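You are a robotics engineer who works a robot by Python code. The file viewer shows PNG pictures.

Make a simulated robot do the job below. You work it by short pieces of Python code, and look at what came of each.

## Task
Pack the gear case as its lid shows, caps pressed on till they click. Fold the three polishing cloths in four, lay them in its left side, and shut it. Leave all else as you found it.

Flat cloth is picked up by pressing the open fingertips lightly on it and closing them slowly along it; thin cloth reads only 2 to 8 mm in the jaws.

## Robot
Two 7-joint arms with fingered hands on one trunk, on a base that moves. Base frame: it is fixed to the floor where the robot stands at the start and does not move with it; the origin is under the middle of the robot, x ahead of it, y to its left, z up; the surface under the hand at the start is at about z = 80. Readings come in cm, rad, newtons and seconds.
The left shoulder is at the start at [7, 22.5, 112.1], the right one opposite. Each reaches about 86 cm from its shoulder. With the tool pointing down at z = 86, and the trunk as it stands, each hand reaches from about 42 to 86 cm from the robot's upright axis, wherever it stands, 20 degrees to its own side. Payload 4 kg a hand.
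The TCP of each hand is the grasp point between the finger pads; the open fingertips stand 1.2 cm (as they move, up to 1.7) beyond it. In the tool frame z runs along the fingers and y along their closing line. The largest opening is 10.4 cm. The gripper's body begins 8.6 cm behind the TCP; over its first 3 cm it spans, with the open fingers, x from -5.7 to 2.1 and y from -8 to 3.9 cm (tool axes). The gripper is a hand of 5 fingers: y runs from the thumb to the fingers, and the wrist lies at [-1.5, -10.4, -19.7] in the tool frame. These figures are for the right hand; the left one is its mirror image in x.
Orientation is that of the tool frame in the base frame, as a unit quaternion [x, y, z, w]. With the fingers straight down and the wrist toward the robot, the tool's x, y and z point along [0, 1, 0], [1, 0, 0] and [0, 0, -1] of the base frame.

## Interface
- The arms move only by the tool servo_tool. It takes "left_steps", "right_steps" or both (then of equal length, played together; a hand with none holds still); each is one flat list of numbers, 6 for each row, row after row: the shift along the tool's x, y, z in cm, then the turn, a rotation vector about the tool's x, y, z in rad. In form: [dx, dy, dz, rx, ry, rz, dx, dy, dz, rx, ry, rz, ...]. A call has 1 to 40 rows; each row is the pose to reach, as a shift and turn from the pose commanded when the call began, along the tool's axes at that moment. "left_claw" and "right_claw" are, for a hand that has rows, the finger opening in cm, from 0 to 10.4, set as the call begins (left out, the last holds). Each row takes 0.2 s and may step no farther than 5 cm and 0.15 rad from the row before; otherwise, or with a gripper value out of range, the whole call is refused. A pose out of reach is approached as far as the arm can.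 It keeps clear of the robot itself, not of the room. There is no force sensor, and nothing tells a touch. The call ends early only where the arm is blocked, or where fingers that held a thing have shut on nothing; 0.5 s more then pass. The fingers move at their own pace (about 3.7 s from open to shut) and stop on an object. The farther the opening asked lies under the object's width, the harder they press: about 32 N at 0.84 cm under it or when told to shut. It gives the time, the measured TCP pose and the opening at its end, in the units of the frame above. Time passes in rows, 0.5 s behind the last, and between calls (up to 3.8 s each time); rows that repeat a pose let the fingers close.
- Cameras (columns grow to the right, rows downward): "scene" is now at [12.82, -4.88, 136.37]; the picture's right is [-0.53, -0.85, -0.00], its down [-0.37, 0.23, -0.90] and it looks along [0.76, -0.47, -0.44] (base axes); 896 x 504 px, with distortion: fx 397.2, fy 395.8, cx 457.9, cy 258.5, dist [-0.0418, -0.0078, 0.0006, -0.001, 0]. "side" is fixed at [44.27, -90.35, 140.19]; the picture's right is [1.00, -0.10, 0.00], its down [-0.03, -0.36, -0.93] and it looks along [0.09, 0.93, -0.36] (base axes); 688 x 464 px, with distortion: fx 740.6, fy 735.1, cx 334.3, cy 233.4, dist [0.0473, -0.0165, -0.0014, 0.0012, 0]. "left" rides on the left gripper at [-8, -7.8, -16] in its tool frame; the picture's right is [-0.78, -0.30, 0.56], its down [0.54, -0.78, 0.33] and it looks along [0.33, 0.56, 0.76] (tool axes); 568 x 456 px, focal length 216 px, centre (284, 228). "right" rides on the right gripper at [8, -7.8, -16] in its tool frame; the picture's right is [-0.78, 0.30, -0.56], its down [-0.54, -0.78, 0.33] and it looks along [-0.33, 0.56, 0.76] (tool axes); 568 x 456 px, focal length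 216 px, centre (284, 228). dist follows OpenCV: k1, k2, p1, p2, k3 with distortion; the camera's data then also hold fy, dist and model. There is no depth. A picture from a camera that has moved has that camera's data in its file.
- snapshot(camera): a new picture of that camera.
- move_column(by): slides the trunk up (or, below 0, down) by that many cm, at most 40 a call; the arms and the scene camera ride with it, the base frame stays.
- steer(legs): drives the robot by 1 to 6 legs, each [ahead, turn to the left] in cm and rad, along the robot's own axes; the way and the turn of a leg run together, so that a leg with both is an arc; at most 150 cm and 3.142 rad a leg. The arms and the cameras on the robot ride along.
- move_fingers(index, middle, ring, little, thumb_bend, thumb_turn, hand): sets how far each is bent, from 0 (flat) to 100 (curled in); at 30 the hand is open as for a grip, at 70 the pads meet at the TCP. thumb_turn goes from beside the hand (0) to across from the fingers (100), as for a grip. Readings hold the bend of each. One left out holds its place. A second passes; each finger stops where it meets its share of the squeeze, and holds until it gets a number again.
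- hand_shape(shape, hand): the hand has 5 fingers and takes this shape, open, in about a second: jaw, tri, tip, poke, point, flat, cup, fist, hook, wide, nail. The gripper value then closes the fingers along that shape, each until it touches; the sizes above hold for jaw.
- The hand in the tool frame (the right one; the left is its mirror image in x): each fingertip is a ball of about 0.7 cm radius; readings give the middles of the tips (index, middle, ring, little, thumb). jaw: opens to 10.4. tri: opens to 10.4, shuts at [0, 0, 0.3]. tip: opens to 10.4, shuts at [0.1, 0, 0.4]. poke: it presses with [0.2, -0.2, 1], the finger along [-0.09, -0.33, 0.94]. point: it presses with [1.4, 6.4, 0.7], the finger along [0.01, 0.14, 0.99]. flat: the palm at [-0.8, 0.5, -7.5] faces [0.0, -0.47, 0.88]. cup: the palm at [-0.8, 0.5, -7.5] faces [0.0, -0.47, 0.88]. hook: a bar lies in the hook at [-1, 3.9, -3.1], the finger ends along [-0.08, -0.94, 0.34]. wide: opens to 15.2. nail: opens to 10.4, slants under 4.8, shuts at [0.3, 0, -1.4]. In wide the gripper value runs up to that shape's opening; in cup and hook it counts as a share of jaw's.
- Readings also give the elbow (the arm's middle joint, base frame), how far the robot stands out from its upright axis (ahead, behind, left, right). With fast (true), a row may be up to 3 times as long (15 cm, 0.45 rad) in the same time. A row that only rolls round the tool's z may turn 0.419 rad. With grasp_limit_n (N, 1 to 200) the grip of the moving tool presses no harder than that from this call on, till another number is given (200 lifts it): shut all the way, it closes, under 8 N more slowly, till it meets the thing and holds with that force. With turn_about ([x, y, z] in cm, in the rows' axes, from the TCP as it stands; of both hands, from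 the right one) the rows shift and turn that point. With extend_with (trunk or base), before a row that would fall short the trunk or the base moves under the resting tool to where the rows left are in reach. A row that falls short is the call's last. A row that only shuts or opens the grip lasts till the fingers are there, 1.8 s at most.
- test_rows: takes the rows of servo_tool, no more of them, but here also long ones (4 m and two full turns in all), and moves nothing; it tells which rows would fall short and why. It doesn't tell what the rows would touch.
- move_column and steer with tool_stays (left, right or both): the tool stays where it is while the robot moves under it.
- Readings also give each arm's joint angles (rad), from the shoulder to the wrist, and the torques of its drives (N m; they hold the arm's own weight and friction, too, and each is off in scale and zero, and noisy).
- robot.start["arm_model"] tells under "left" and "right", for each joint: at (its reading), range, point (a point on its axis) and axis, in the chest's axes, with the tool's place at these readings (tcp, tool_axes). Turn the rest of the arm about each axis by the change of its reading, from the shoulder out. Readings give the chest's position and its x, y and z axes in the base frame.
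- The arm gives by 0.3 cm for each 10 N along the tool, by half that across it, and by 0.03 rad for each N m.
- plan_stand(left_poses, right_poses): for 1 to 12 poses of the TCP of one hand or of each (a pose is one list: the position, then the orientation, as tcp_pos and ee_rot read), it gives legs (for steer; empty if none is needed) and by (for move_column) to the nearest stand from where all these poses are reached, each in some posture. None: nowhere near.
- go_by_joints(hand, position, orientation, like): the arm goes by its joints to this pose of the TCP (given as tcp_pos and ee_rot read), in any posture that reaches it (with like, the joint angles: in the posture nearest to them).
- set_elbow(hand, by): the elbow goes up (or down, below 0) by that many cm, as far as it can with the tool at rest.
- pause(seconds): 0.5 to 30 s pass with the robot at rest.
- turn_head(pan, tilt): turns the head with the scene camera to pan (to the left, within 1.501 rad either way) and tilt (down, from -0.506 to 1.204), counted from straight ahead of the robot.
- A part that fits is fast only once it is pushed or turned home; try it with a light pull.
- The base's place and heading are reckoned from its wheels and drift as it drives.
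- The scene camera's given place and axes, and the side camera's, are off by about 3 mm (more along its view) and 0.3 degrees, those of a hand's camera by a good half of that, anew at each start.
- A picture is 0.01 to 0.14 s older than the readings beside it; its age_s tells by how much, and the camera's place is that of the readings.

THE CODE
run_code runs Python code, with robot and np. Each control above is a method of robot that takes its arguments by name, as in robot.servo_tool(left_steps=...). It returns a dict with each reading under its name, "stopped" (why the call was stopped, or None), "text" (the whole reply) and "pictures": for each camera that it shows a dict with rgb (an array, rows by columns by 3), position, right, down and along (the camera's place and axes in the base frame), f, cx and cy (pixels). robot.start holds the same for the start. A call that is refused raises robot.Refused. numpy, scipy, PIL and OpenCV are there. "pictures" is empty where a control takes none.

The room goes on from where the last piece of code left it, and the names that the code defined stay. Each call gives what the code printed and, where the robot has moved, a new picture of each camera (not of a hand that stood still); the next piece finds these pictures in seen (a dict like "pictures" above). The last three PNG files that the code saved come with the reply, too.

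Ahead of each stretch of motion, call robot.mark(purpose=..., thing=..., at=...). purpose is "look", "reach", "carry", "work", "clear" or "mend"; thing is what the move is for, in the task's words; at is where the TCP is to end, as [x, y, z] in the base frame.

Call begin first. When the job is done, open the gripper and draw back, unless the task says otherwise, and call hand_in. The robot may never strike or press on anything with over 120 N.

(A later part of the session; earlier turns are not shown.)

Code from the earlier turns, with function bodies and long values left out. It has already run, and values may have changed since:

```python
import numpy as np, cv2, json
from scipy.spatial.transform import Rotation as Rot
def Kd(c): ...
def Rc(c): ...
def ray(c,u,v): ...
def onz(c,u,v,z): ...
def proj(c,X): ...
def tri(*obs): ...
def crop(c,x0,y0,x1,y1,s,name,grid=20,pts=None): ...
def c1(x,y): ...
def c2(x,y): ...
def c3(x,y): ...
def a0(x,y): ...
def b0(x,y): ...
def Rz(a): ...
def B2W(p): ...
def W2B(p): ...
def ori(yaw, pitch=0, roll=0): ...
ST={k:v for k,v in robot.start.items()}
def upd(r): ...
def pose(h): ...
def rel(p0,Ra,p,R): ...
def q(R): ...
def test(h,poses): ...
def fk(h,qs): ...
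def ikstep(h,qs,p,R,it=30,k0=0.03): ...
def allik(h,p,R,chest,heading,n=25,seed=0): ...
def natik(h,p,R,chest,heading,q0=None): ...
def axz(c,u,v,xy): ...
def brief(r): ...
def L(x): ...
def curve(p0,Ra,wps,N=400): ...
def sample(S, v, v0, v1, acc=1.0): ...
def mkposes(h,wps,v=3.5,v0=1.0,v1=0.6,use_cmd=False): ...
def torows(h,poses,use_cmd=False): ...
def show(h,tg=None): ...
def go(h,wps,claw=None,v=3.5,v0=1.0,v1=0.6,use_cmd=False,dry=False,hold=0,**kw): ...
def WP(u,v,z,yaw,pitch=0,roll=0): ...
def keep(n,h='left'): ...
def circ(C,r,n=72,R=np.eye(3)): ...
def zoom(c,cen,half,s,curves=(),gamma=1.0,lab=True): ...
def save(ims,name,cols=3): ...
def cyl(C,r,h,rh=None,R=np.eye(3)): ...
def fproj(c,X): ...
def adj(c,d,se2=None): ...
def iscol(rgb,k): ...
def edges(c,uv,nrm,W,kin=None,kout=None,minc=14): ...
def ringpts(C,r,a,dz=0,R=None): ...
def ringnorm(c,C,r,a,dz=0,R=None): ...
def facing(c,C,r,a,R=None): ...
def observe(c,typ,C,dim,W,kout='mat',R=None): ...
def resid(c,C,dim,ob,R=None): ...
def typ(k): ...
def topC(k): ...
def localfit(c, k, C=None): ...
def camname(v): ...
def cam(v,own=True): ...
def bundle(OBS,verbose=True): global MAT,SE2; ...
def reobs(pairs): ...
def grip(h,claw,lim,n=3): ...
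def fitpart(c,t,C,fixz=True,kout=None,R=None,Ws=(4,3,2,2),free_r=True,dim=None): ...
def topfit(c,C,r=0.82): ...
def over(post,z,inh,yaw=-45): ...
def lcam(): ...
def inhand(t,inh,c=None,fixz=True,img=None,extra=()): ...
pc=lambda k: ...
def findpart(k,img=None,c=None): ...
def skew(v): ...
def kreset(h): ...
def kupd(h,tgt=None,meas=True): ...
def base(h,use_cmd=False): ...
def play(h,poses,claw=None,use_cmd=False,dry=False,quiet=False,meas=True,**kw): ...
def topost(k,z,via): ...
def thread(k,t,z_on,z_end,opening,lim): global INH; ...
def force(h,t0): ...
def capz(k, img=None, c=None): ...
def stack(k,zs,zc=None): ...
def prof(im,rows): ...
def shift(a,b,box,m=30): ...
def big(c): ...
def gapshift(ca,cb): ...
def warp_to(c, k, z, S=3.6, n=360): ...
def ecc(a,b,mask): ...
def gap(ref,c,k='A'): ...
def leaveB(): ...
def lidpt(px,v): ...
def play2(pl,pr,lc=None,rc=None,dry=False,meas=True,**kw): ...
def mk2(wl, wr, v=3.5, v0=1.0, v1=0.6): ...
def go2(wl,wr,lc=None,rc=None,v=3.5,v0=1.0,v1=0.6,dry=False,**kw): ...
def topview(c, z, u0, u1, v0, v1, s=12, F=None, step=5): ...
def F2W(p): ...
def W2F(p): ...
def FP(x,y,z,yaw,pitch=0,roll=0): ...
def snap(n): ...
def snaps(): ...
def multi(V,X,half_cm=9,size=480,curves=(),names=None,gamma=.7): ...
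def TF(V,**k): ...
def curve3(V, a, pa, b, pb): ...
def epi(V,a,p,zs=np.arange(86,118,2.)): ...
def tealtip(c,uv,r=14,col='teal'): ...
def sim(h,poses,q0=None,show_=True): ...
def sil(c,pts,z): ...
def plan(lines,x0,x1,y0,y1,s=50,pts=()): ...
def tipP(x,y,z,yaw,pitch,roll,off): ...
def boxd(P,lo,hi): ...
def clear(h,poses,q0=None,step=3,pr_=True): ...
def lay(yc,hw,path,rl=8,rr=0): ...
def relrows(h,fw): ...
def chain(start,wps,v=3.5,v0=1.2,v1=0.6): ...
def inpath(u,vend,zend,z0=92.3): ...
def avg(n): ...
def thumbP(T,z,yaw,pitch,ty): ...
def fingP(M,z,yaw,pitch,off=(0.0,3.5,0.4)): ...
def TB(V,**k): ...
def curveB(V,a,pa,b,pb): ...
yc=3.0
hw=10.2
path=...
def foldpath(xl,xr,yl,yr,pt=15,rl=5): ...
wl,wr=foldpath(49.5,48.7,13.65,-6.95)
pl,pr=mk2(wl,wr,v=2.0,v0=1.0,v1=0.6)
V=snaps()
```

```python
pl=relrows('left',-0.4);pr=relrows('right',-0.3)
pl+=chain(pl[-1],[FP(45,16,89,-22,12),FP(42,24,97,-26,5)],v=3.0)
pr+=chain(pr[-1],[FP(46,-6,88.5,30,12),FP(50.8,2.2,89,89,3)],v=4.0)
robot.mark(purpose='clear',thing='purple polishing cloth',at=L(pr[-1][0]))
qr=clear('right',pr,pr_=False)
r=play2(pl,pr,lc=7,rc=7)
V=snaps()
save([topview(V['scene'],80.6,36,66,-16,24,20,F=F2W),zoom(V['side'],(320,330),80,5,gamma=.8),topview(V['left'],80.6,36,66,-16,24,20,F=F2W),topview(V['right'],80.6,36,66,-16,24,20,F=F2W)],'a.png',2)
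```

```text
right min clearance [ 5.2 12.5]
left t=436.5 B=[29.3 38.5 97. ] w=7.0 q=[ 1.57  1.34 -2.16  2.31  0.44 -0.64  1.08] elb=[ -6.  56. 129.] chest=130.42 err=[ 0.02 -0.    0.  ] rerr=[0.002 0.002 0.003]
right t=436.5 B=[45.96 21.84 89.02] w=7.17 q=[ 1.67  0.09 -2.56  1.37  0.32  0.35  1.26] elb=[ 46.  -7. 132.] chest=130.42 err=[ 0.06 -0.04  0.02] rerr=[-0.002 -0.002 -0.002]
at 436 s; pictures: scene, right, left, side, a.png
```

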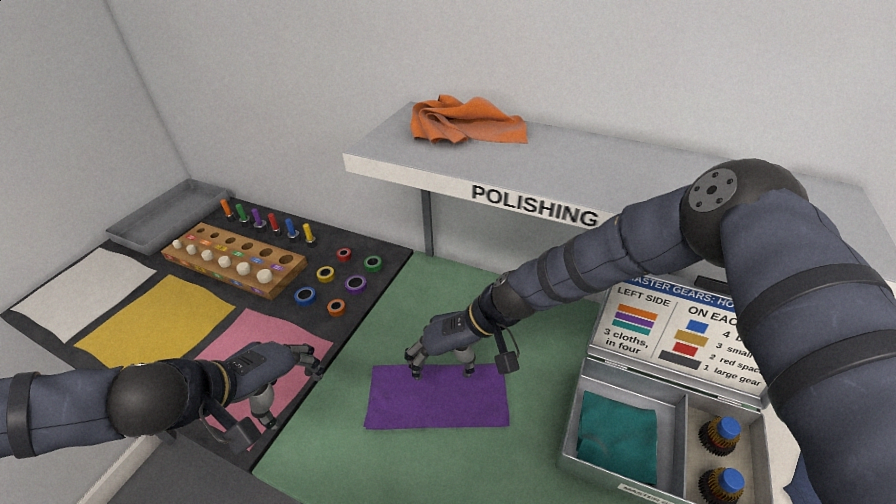

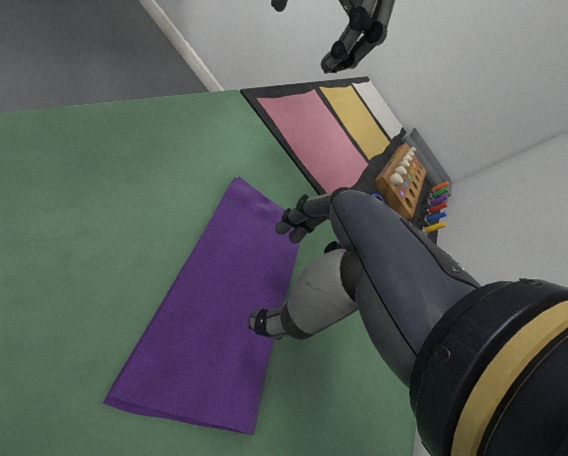

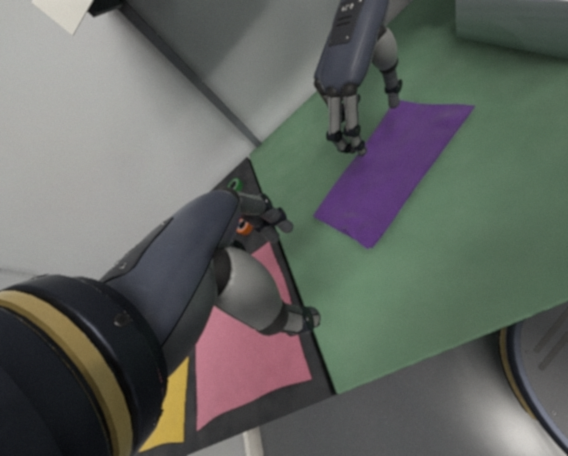

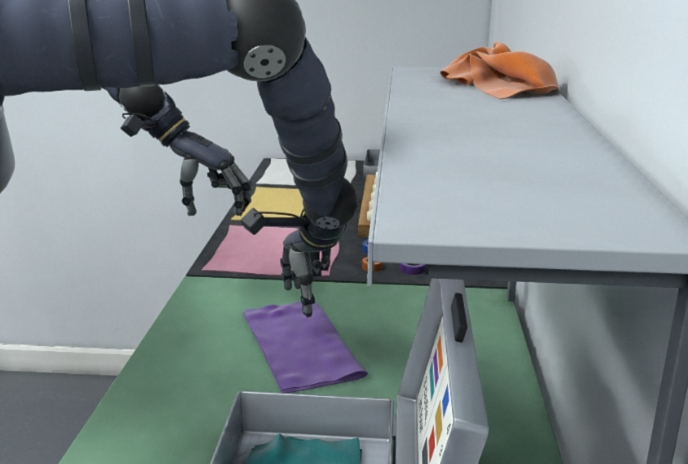

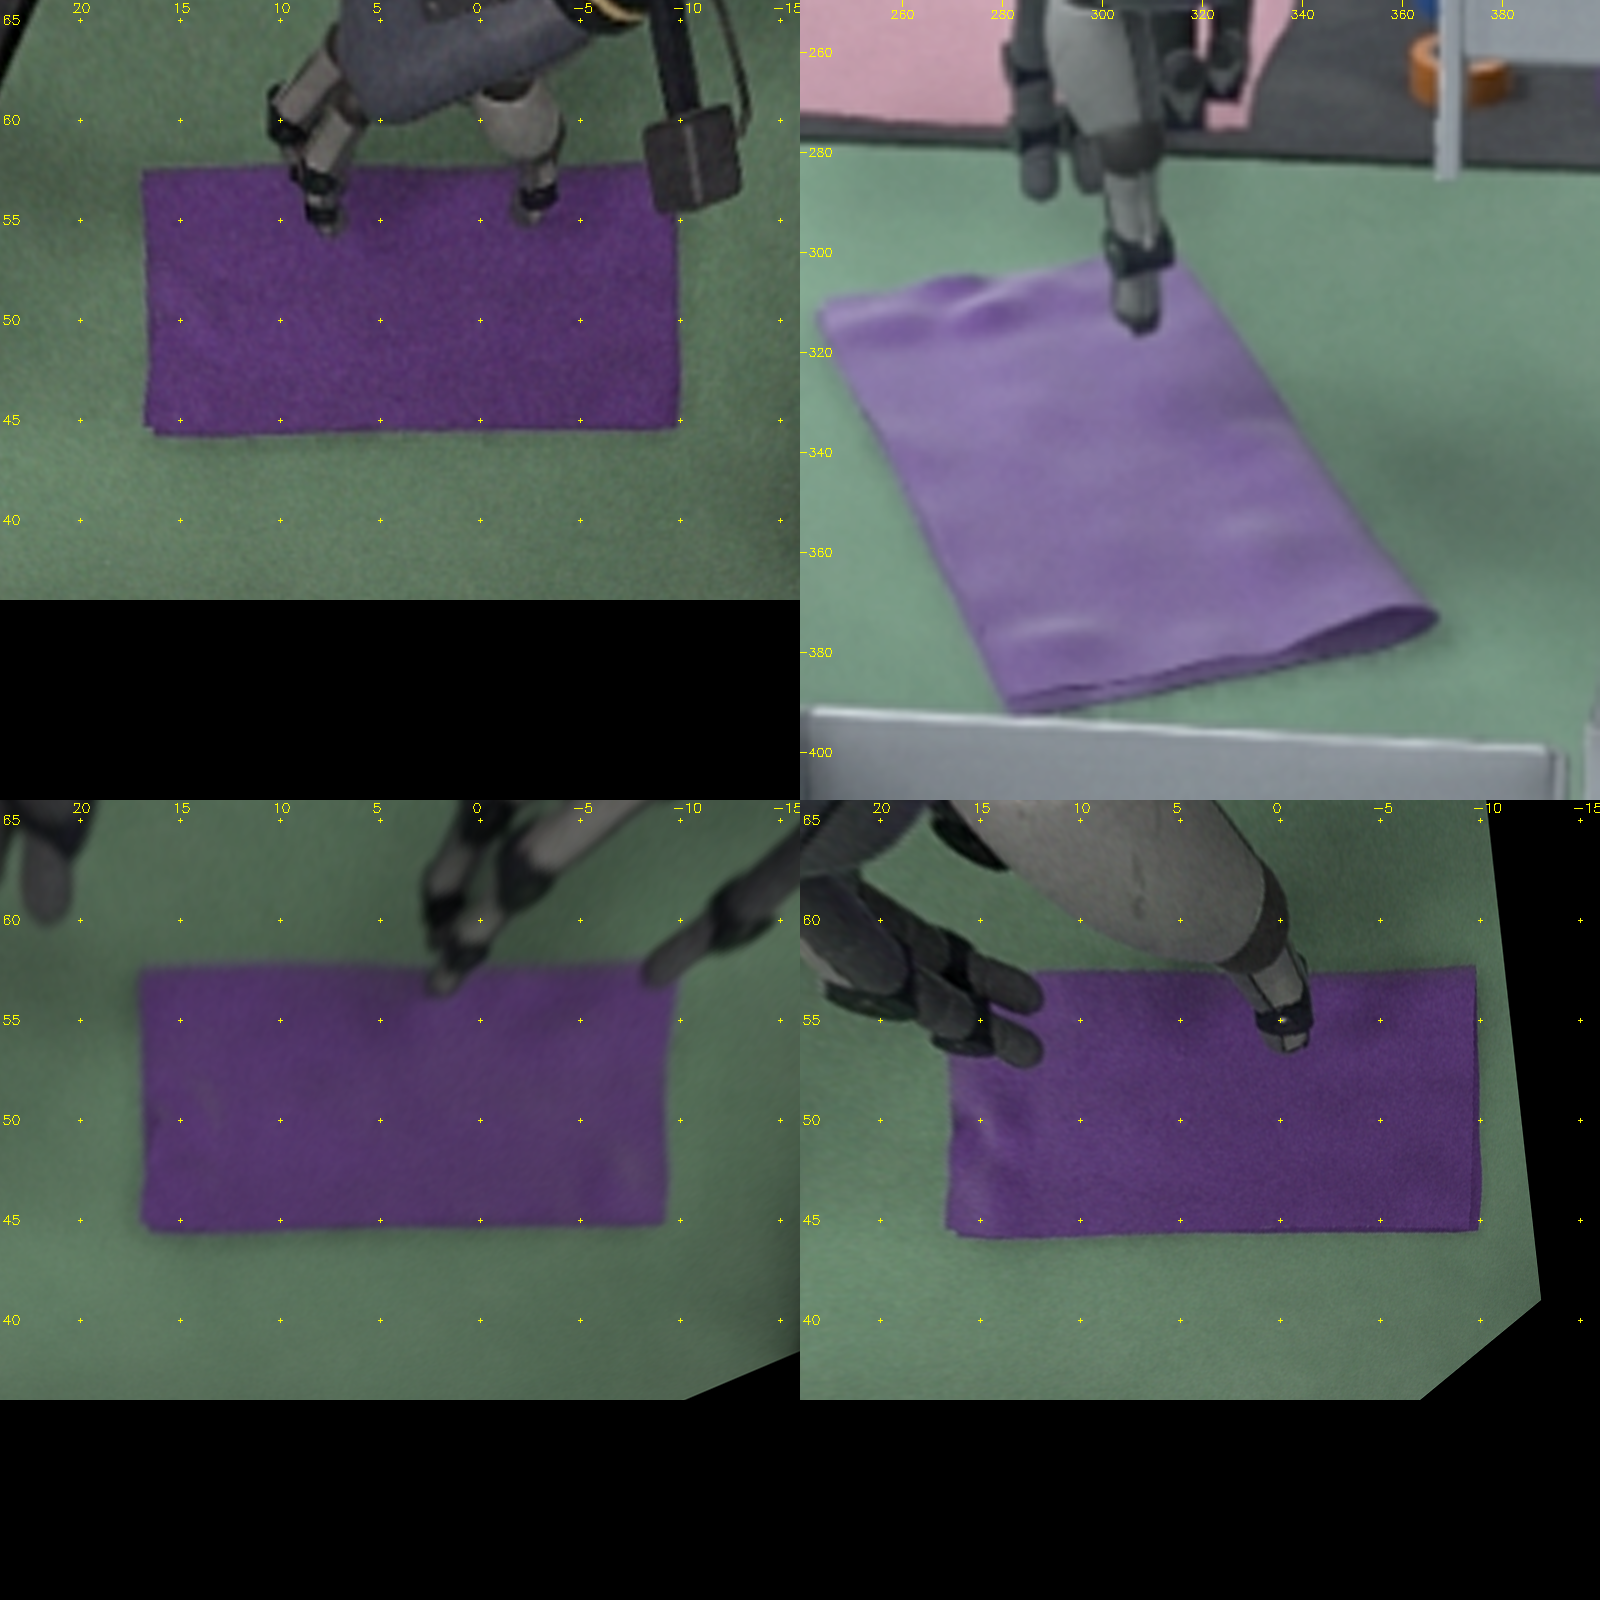

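```python
cx,cy=51.05,3.4
tg=FP(cx,cy,81.15,90.3,2.5)
a=mkposes('right',[FP(cx,cy,84,90.3,2.5),tg],v=2.5)
b=chain(a[-1],[FP(cx,cy,86,90,3),FP(cx-0.5,cy-1,92,86,0),WP(50.4,8,94.5,90,0)],v=2.2,v0=0.8)
c_=chain(b[-1],inpath(50.8,-13,84.6),v=1.8)
qs=clear('right',a);qs=clear('right',b,qs);qs=clear('right',c_,qs)
play('right',a+b+c_,dry=True)
```

```text
0 [50.9  2.7 87.6] [ 1.63  0.08 -2.55  1.32  0.28  0.36  1.28] e 0.0 elbB [ 46.  -7. 131.] shelf 4.8 lid 14.2
3 [51.   3.4 82. ] [ 1.45  0.05 -2.5   1.13  0.14  0.39  1.32] e 0.0 elbB [ 45.  -6. 125.] shelf 6.2 lid 13.6
4 [51.   3.4 81.2] [ 1.42  0.05 -2.48  1.1   0.09  0.4   1.34] e 0.0 elbB [ 45.  -6. 124.] shelf 6.5 lid 13.5
right min clearance [ 4.8 13.5]
0 [51.   3.4 82.4] [ 1.44  0.07 -2.47  1.14  0.06  0.39  1.37] e 0.0 elbB [ 46.  -7. 125.] shelf 6.0 lid 13.5
3 [50.9  3.2 88.8] [ 1.63  0.11 -2.47  1.35 -0.    0.33  1.54] e 0.0 elbB [ 46.  -8. 131.] shelf 4.8 lid 14.9
6 [50.3  1.4 92.8] [ 1.78  0.15 -2.51  1.53 -0.02  0.23  1.69] e 0.0 elbB [ 47.  -9. 136.] shelf 4.8 lid 16.1
9 [49.9 -3.9 94.1] [ 1.85  0.29 -2.55  1.68 -0.04  0.13  1.73] e 0.0 elbB [ 47. -14. 138.] shelf 4.3 lid 13.6
12 [ 49.6 -11.   94.5] [ 1.9   0.48 -2.57  1.78 -0.09  0.09  1.74] e 2.4 elbB [ 47. -20. 138.] shelf 3.0 lid 10.2
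13 [ 49.5 -12.3  94.5] [ 1.9   0.51 -2.57  1.79 -0.11  0.09  1.75] e 2.9 elbB [ 47. -21. 138.] shelf 2.8 lid 9.6
right min clearance [2.8 9.6]
0 [ 49.1 -13.7  93.9] [ 1.89  0.55 -2.57  1.8  -0.16  0.1   1.75] e 3.1 elbB [ 47. -23. 138.] shelf 2.7 lid 9.0
3 [ 47.4 -18.3  92.5] [ 1.87  0.71 -2.57  1.82 -0.32  0.13  1.77] e 3.5 elbB [ 46. -28. 136.] shelf 2.5 lid 7.9
6 [ 45.4 -22.9  91.8] [ 1.82  0.92 -2.57  1.84 -0.53  0.22  1.8 ] e 0.9 elbB [ 44. -34. 134.] shelf 3.5 lid 7.1
9 [ 43.7 -27.1  89.6] [ 1.65  1.11 -2.42  1.79 -0.63  0.32  1.71] e 0.0 elbB [ 41. -39. 130.] shelf 5.4 lid 6.6
12 [ 42.1 -30.8  86.5] [ 1.35  1.22 -2.14  1.69 -0.58  0.43  1.5 ] e 0.0 elbB [ 38. -42. 127.] shelf 7.8 lid 5.9
14 [ 41.7 -31.8  84.6] [ 1.23  1.22 -2.05  1.63 -0.55  0.45  1.42] e 0.0 elbB [ 38. -42. 125.] shelf 8.9 lid 5.4
right min clearance [2.5 5.4]
34 rows every row is in reach
at 436 s; pictures: scene, side
```

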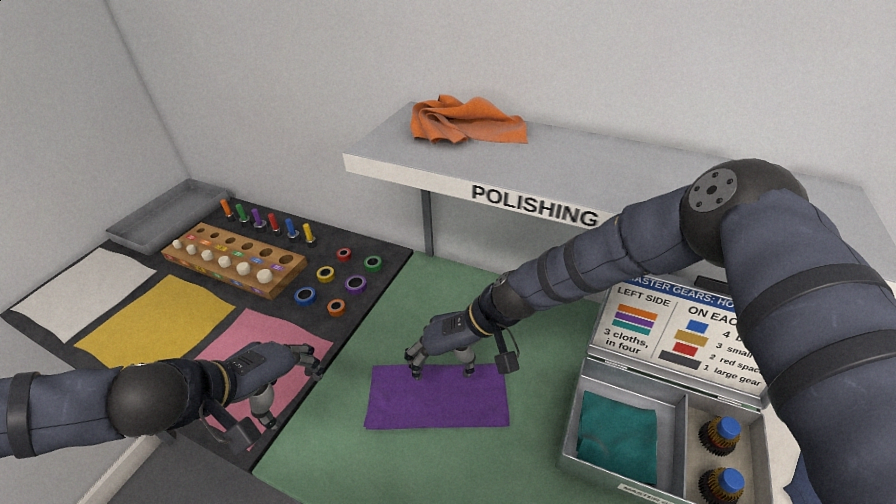

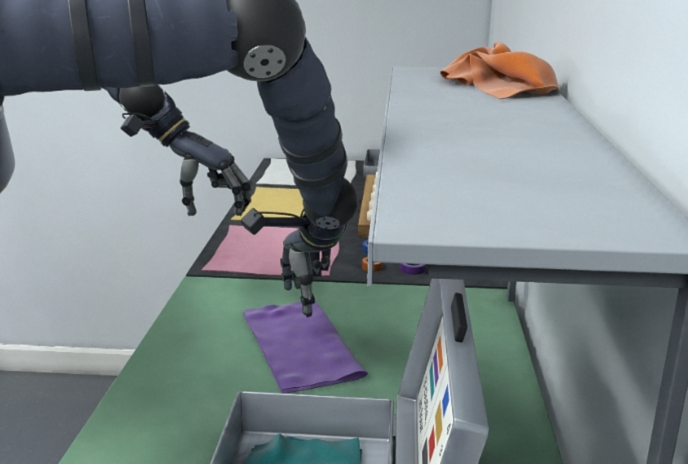

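```python
chest=np.array(ST['chest position']);hd=ST['robot x, y, heading'][2]
tp=FP(cx,cy,87,90.3,2.5)
m=natik('right',*tp,chest,hd,np.array([1.3,0.35,-1.9,1.35,1.9,-0.52,-0.85]));q1=m[2];q0=np.array(ST['right_joint angles']);print(m[0],q1.round(2))
for t in np.linspace(0,1,9):
    x,Rr,pts,axs=fk('right',q0+(q1-q0)*t);print(W2F(Rz(hd)@x+chest).round(1),'elb',W2B(Rz(hd)@pts[3]+chest).round(0),'wr',W2B(Rz(hd)@pts[5]+chest).round(0),np.degrees(np.linalg.norm(Rot.from_matrix(tp[1].T@Rz(hd)@Rr).as_rotvec())).round(0))
```

```text
0.73 [ 1.01  0.33 -1.44  1.27  1.59 -0.84 -0.86]
[50.9  2.1 89. ] elb [ 46.  -7. 132.] wr [ 52.  12. 108.] 2.0
[53.   6.3 89.5] elb [ 47.  -8. 130.] wr [ 50.  13. 107.] 11.0
[55.2  8.4 90. ] elb [ 47.  -9. 127.] wr [ 49.  15. 107.] 18.0
[56.8  8.9 89.9] elb [ 47. -10. 125.] wr [ 48.  16. 107.] 22.0
[57.5  8.2 89.2] elb [ 46. -11. 122.] wr [ 48.  16. 107.] 23.0
[57.1  6.9 88.3] elb [ 46. -12. 120.] wr [ 48.  16. 107.] 21.0
[55.7  5.6 87.3] elb [ 45. -13. 118.] wr [ 49.  16. 107.] 17.0
[53.5  4.4 86.8] elb [ 44. -14. 116.] wr [ 50.  15. 107.] 9.0
[51.   3.4 87. ] elb [ 43. -16. 114.] wr [ 52.  13. 106.] 0.0
at 436 s; pictures: none, as the robot has not moved
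```

```python
robot.mark(purpose='reach',thing='purple polishing cloth',at=L(tg[0]))
r=go('right',[FP(cx,cy,85,90.3,2.5),FP(cx,cy,82.3,90.3,2.5)],v=2.2,v0=1,v1=0.6)
T0=np.array(ST['right_joint torques'])
r=go('right',[tg],v=0.5,v0=0.5,v1=0.3,meas=False)
Fz=force('right',T0)
p,R=pose('right');print((p+np.array(ST['right_fingertips'])@R.T)[[0,1,4],2].round(2))
if p[2]-tg[0][2]>0.12:
    robot.mark(purpose='work',thing='purple polishing cloth',at=L(tg[0]))
    ps=[FP(cx,cy,81.15,90.3,2.5+2.5*min(1,(i+1)/12)) for i in range(14)]
    r=play('right',ps,claw=0,meas=False,grasp_limit_n=20);print(r['right_fingertips'])
V=snaps()
save(multi(V,F2W([cx,cy,82]),half_cm=12,size=700),'a.png',2)
```

```text
right t=437.8 B=[45.66 23.1  82.29] w=7.17 q=[ 1.44  0.07 -2.46  1.14  0.03  0.39  1.4 ] elb=[ 46.  -7. 125.] chest=130.49 err=[-0.    0.03 -0.01] rerr=[-0.002  0.003 -0.004]
right t=438.7 B=[45.67 23.15 81.41] w=7.17 q=[ 1.39  0.08 -2.39  1.1  -0.13  0.4   1.5 ] elb=[ 45.  -7. 123.] chest=130.4 err=[0.01 0.07 0.26] rerr=[-0.007 -0.001  0.001]
force on hand [0.5 0.4 4.6] dtau [-1.91 -0.31 -2.14  0.74 -0.29 -0.35 -0.03]
[81.21 81.17 80.97]
right t=442.0 B=[45.8  23.05 81.38] w=0.0 q=[ 1.31  0.17 -2.22  1.1  -0.4   0.43  1.62] elb=[ 46. -10. 121.] chest=130.36 err=[ 0.14 -0.03  0.23] rerr=[-0.005 -0.005 -0.   ]
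[[0.87, -0.07, 0.36], [-0.94, 0.05, 0.41], [-2.47, -0.67, -5.49], [-3.71, -0.82, -6.22], [0.05, -1.06, 0.31]]
at 442 s; pictures: scene, right, side, a.png
```

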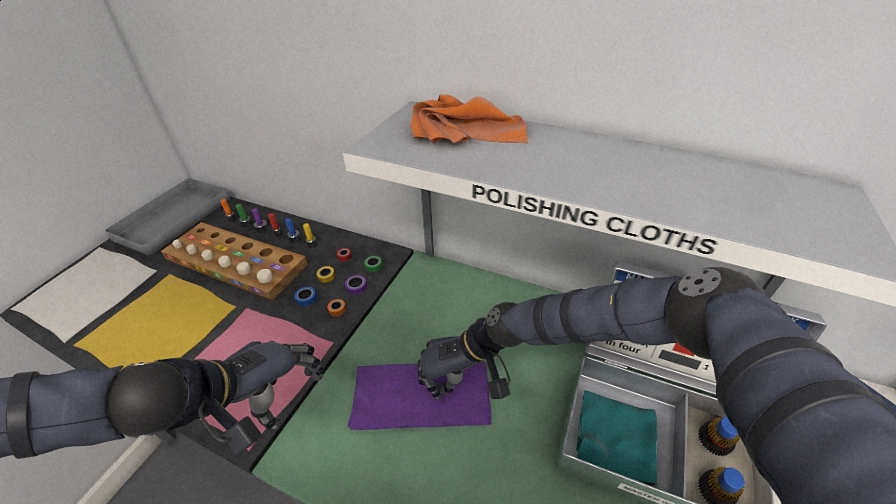

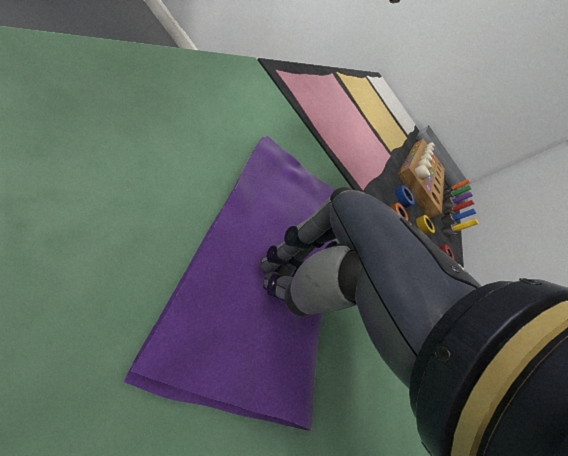

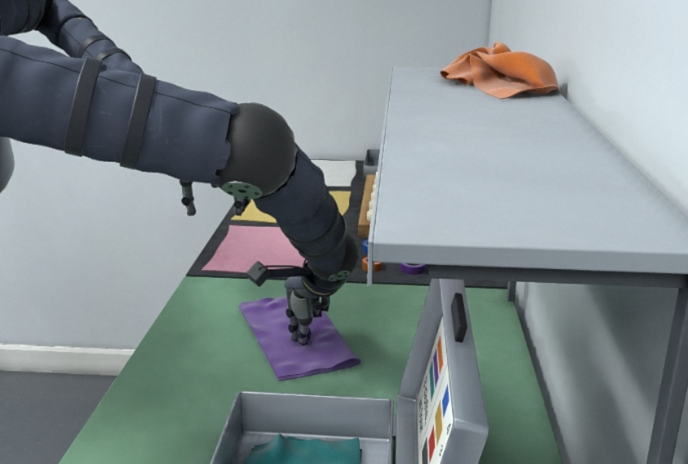

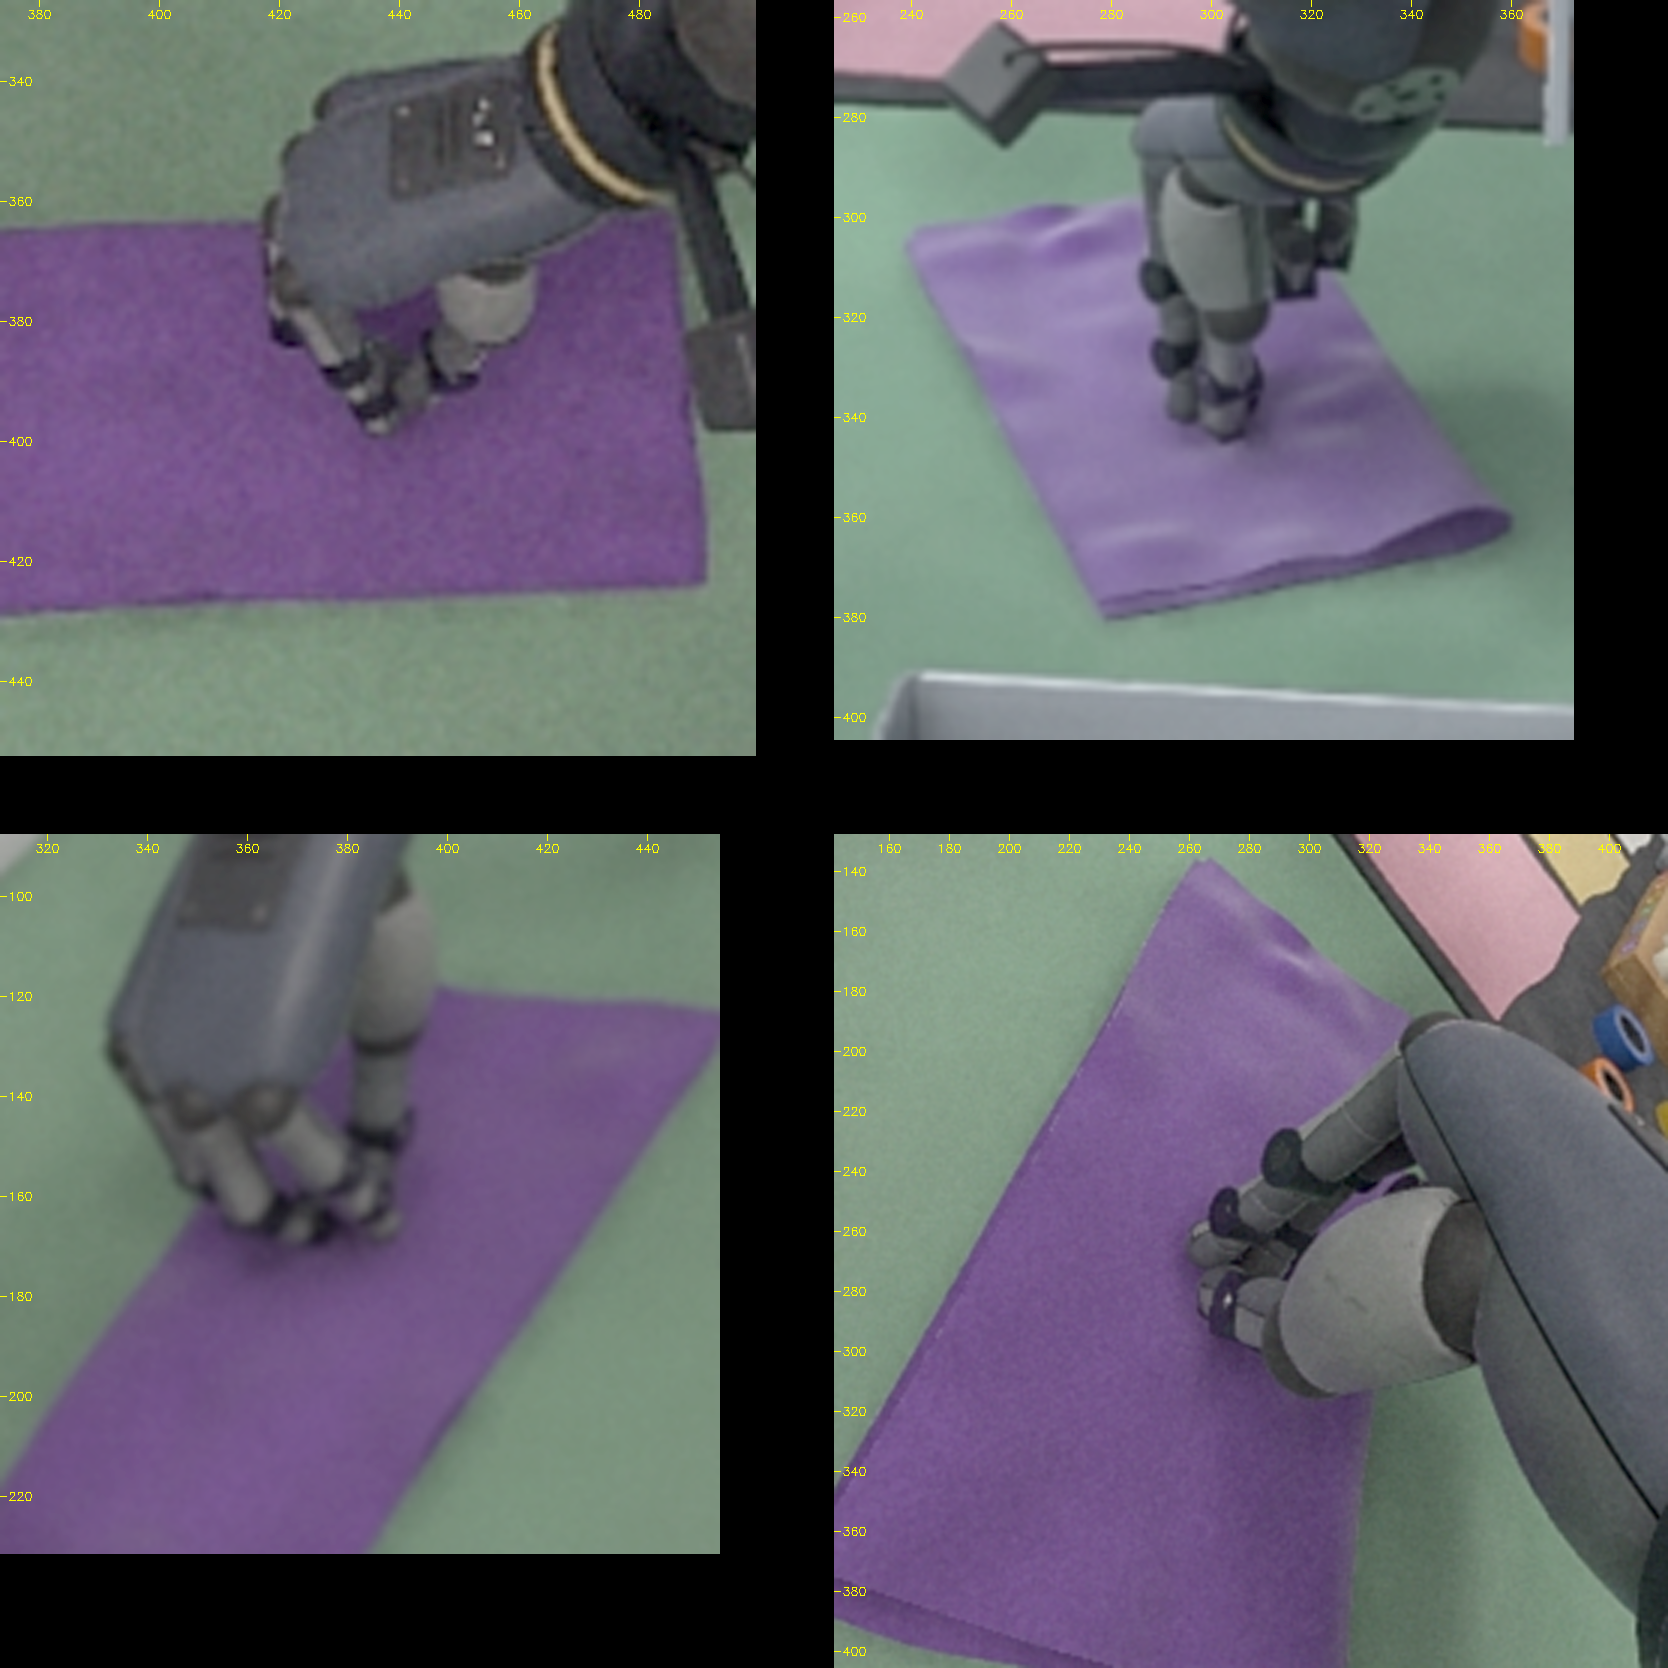

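```python
V=snaps()
cs=[W2F(onz(V['scene'],*uv,80.5)) for uv in((349.5,428.5),(491,424),(486,361),(356.5,366))];print(np.round(cs,2))
cx,cy=np.mean(cs,0)[:2];d=(cs[0]+cs[3]-cs[1]-cs[2]);yw=np.degrees(np.arctan2(d[1],d[0]));print(cx,cy,yw)
robot.mark(purpose='mend',thing='purple polishing cloth',at=L(F2W([cx,cy,81])))
p0=W2F(base('right')[0])
r=play('right',[FP(p0[0],p0[1],z,90.3,4.5) for z in(81.7,82.5)])
ps=[FP(p0[0]+(cx-p0[0])*t,p0[1]+(cy-p0[1])*t,z,90.3+(yw-90.3)*t,4-3*t) for t,z in((.08,83),(.2,83.3),(.35,83.5),(.5,83.5),(.65,83.5),(.8,83.4),(.9,83.2),(.97,83),(1,82.8),(1,82.55),(1,82.3))]
r=play('right',ps,claw=7.0)
T0=np.array(ST['right_joint torques'])
tg=FP(cx,cy,80.97,yw,1.0)
r=go('right',[tg],v=0.5,v0=0.5,v1=0.3,meas=False)
Fz=force('right',T0)
p,R=pose('right');print((p+np.array(ST['right_fingertips'])@R.T)[[0,1,4],2].round(2),ST['right_fingertips'])
qs=np.array(ST['right_joint angles']);x,Rr,pts,axs=fk('right',qs);J=np.c_[np.cross(axs,(x-pts)/100),axs];dt=np.array(ST['right_joint torques'])-T0
w=-np.linalg.lstsq(J,dt,rcond=None)[0];print('wrench tool',(Rr.T@w[:3]).round(1),(Rr.T@w[3:]).round(2))
```

```text
[[44.28 19.24 80.5 ]
 [44.98 -6.56 80.5 ]
 [58.35 -6.41 80.5 ]
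 [57.34 20.22 80.5 ]]
51.23607254811048 6.623284043433713 91.86281137641338
right t=443.0 B=[45.68 23.02 82.43] w=0.0 q=[ 1.34  0.18 -2.23  1.14 -0.4   0.42  1.64] elb=[ 46. -10. 122.] chest=130.36 err=[ 0.01 -0.05 -0.07] rerr=[ 0.006  0.001 -0.   ]
right t=445.6 B=[44.59 26.17 82.27] w=6.77 q=[ 1.31  0.08 -2.17  1.04 -0.66  0.49  1.87] elb=[ 45.  -7. 121.] chest=130.31 err=[ 0.02  0.05 -0.03] rerr=[-0.002  0.003  0.002]
right t=446.7 B=[44.57 26.17 81.26] w=6.77 q=[ 1.28  0.07 -2.16  1.   -0.66  0.49  1.85] elb=[ 44.  -7. 120.] chest=130.33 err=[-0.    0.06  0.29] rerr=[-0.002  0.001  0.002]
force on hand [0.3 0.2 5.5] dtau [-2.28  0.17 -2.31  0.29 -0.49 -0.05  0.  ]
[80.91 80.92 80.92] [[0.91, 4.17, 0.42], [-1.02, 4.19, 0.41], [-2.5, -0.69, -5.54], [-3.71, -0.72, -6.26], [0.07, -4.35, 0.27]]
wrench tool [-4.1 -0.  -3.2] [-1.1   1.06 -0.75]
at 447 s; pictures: scene, right, side
```

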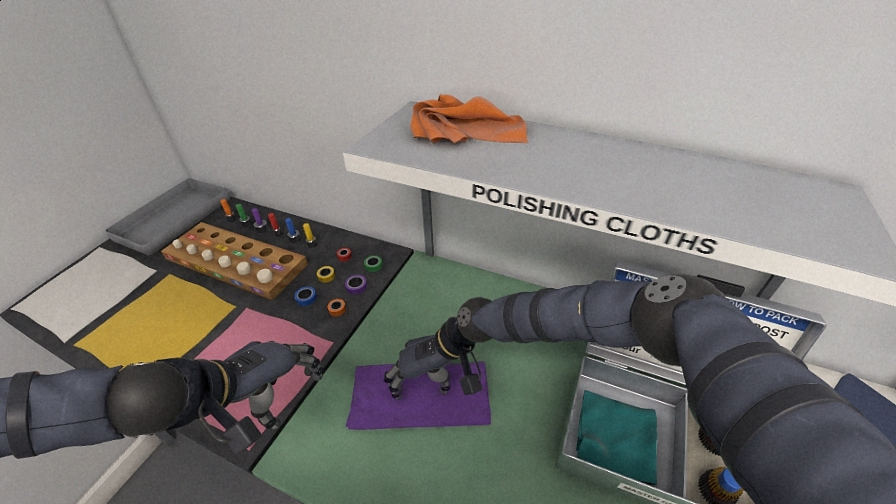

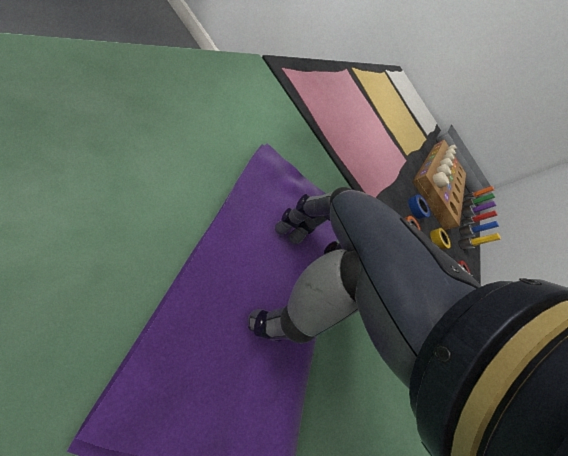

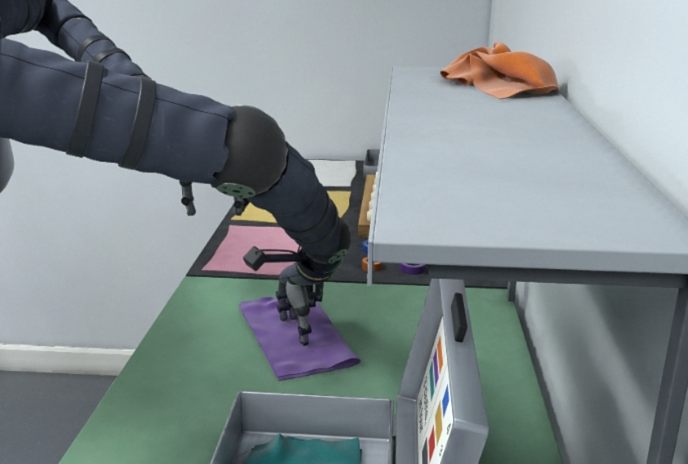

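```python
robot.mark(purpose='work',thing='purple polishing cloth',at=L(tg[0]))
ps=[FP(cx,cy,80.87,yw,1.0+0.6*min(1,(i+1)/10)) for i in range(14)]
r=play('right',ps,claw=0,meas=False,grasp_limit_n=20);print(r['right_fingertips'])
V=snaps()
save(multi(V,F2W([cx,cy,82]),half_cm=12,size=700),'a.png',2)
```

```text
right t=450.0 B=[44.59 26.22 81.29] w=0.17 q=[ 1.28  0.07 -2.15  1.01 -0.66  0.48  1.85] elb=[ 44.  -7. 120.] chest=130.32 err=[0.02 0.1  0.42] rerr=[-0.002 -0.006 -0.002]
[[0.84, 0.07, 0.42], [-0.97, 0.2, 0.31], [-2.5, -0.74, -5.76], [-3.56, -0.68, -6.59], [-0.09, -1.36, 0.19]]
at 450 s; pictures: scene, right, side, a.png
```

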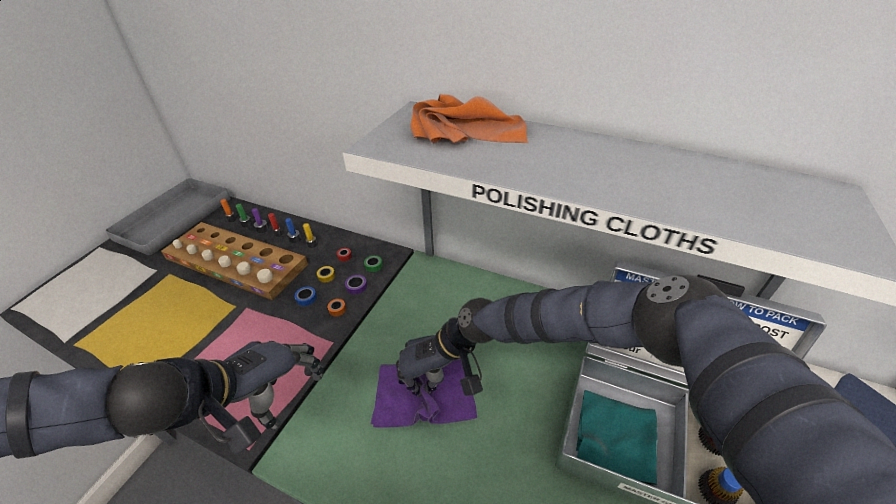

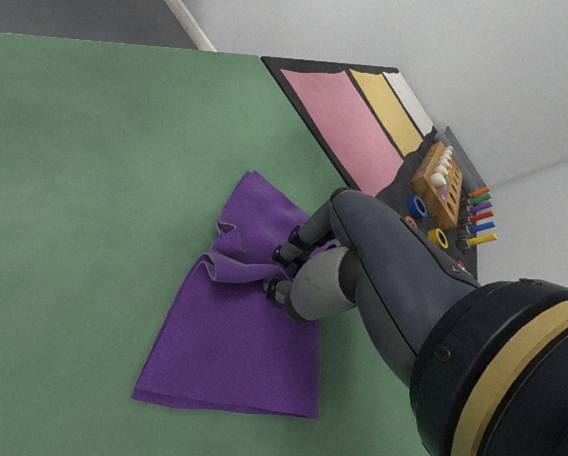

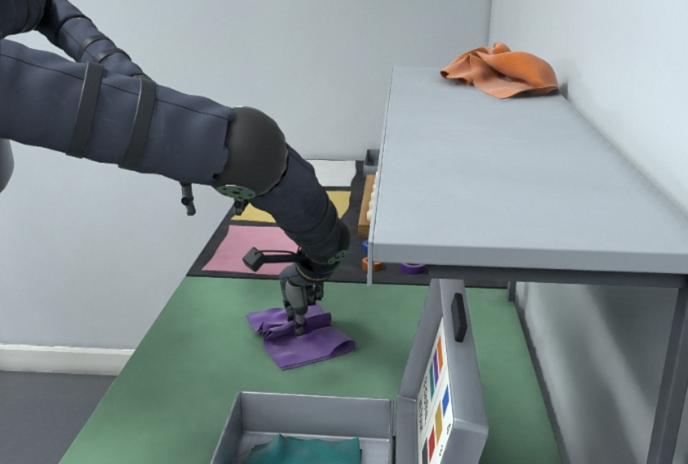

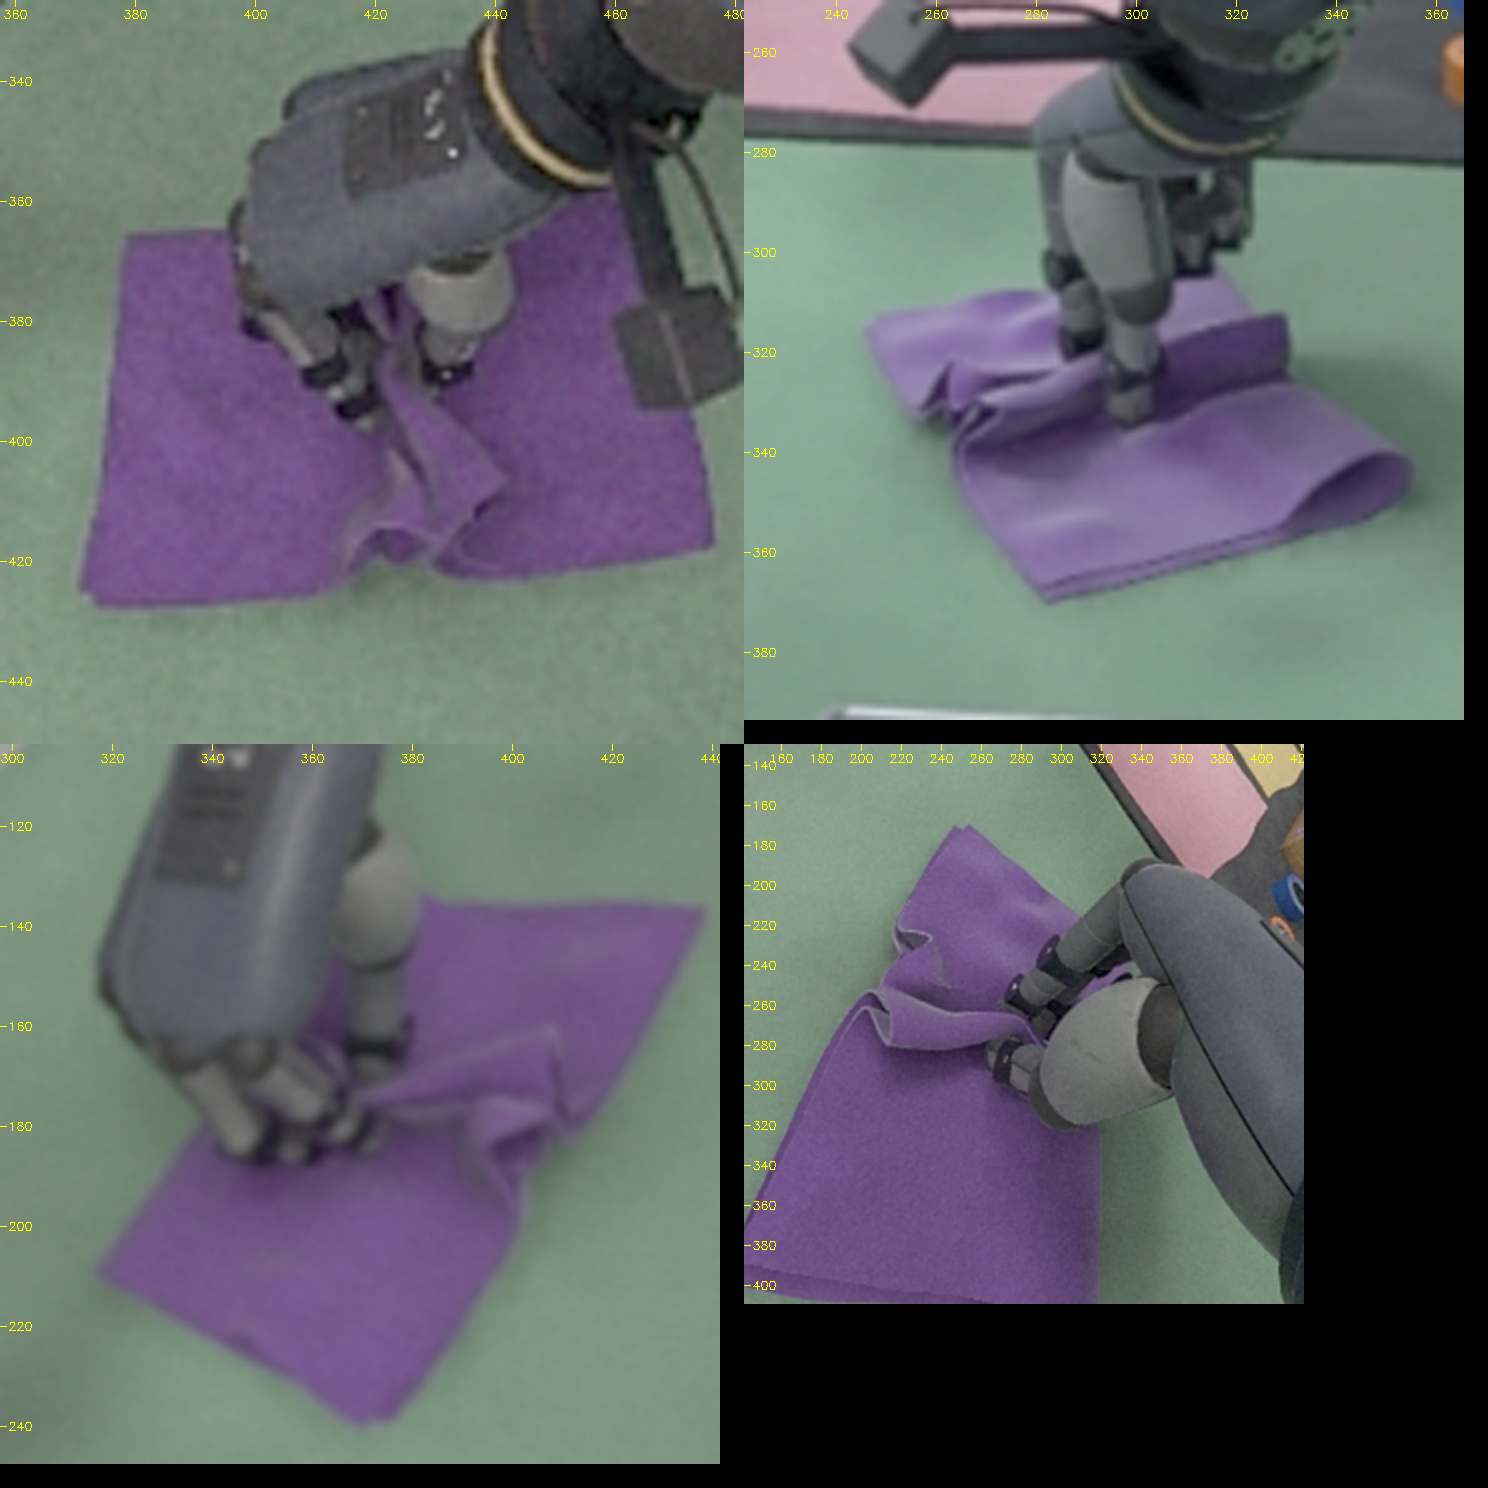

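```python
wps=[FP(cx,cy,86,yw,1.5),FP(cx-0.8,cy-1.2,92,87,0),WP(49.8,8,94.3,90,0)]
robot.mark(purpose='carry',thing='purple polishing cloth',at=L(wps[-1][0]))
ps=mkposes('right',wps,v=2.2,v0=0.8,v1=0.6)
clear('right',ps);play('right',ps,dry=True)
r=play('right',ps)
V=snaps()
save(multi(V,B2W([49.8,8,90]),half_cm=12,size=700,names=['scene','side','right']),'a.png',2)
```

```text
0 [51.2  6.6 82.1] [ 1.29  0.09 -2.14  1.04 -0.68  0.49  1.87] e 0.0 elbB [ 45.  -7. 120.] shelf 7.5 lid 14.9
3 [51.   6.4 88.8] [ 1.49  0.14 -2.19  1.27 -0.73  0.43  2.09] e 0.0 elbB [ 46.  -9. 126.] shelf 5.8 lid 16.1
6 [50.1  4.3 92.7] [ 1.66  0.19 -2.3   1.48 -0.75  0.3   2.3 ] e 0.0 elbB [ 47. -10. 132.] shelf 5.7 lid 17.5
9 [49.5 -0.8 93.8] [ 1.78  0.28 -2.43  1.65 -0.73  0.17  2.39] e 0.0 elbB [ 47. -13. 135.] shelf 5.3 lid 15.7
12 [49.1 -8.6 94.3] [ 1.85  0.46 -2.53  1.78 -0.71  0.1   2.34] e 0.0 elbB [ 47. -20. 137.] shelf 4.1 lid 12.1
14 [ 49.  -12.1  94.3] [ 1.87  0.55 -2.56  1.81 -0.7   0.1   2.3 ] e 0.0 elbB [ 47. -23. 137.] shelf 3.4 lid 10.1
right min clearance [ 3.4 10.1]
15 rows every row is in reach
right t=453.7 B=[49.77  8.   94.32] w=0.0 q=[ 1.86  0.56 -2.54  1.81 -0.89  0.11  2.48] elb=[ 47. -23. 137.] chest=130.37 err=[-0.03  0.    0.02] rerr=[-0.004 -0.002  0.001]
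at 454 s; pictures: scene, right, side, a.png
```

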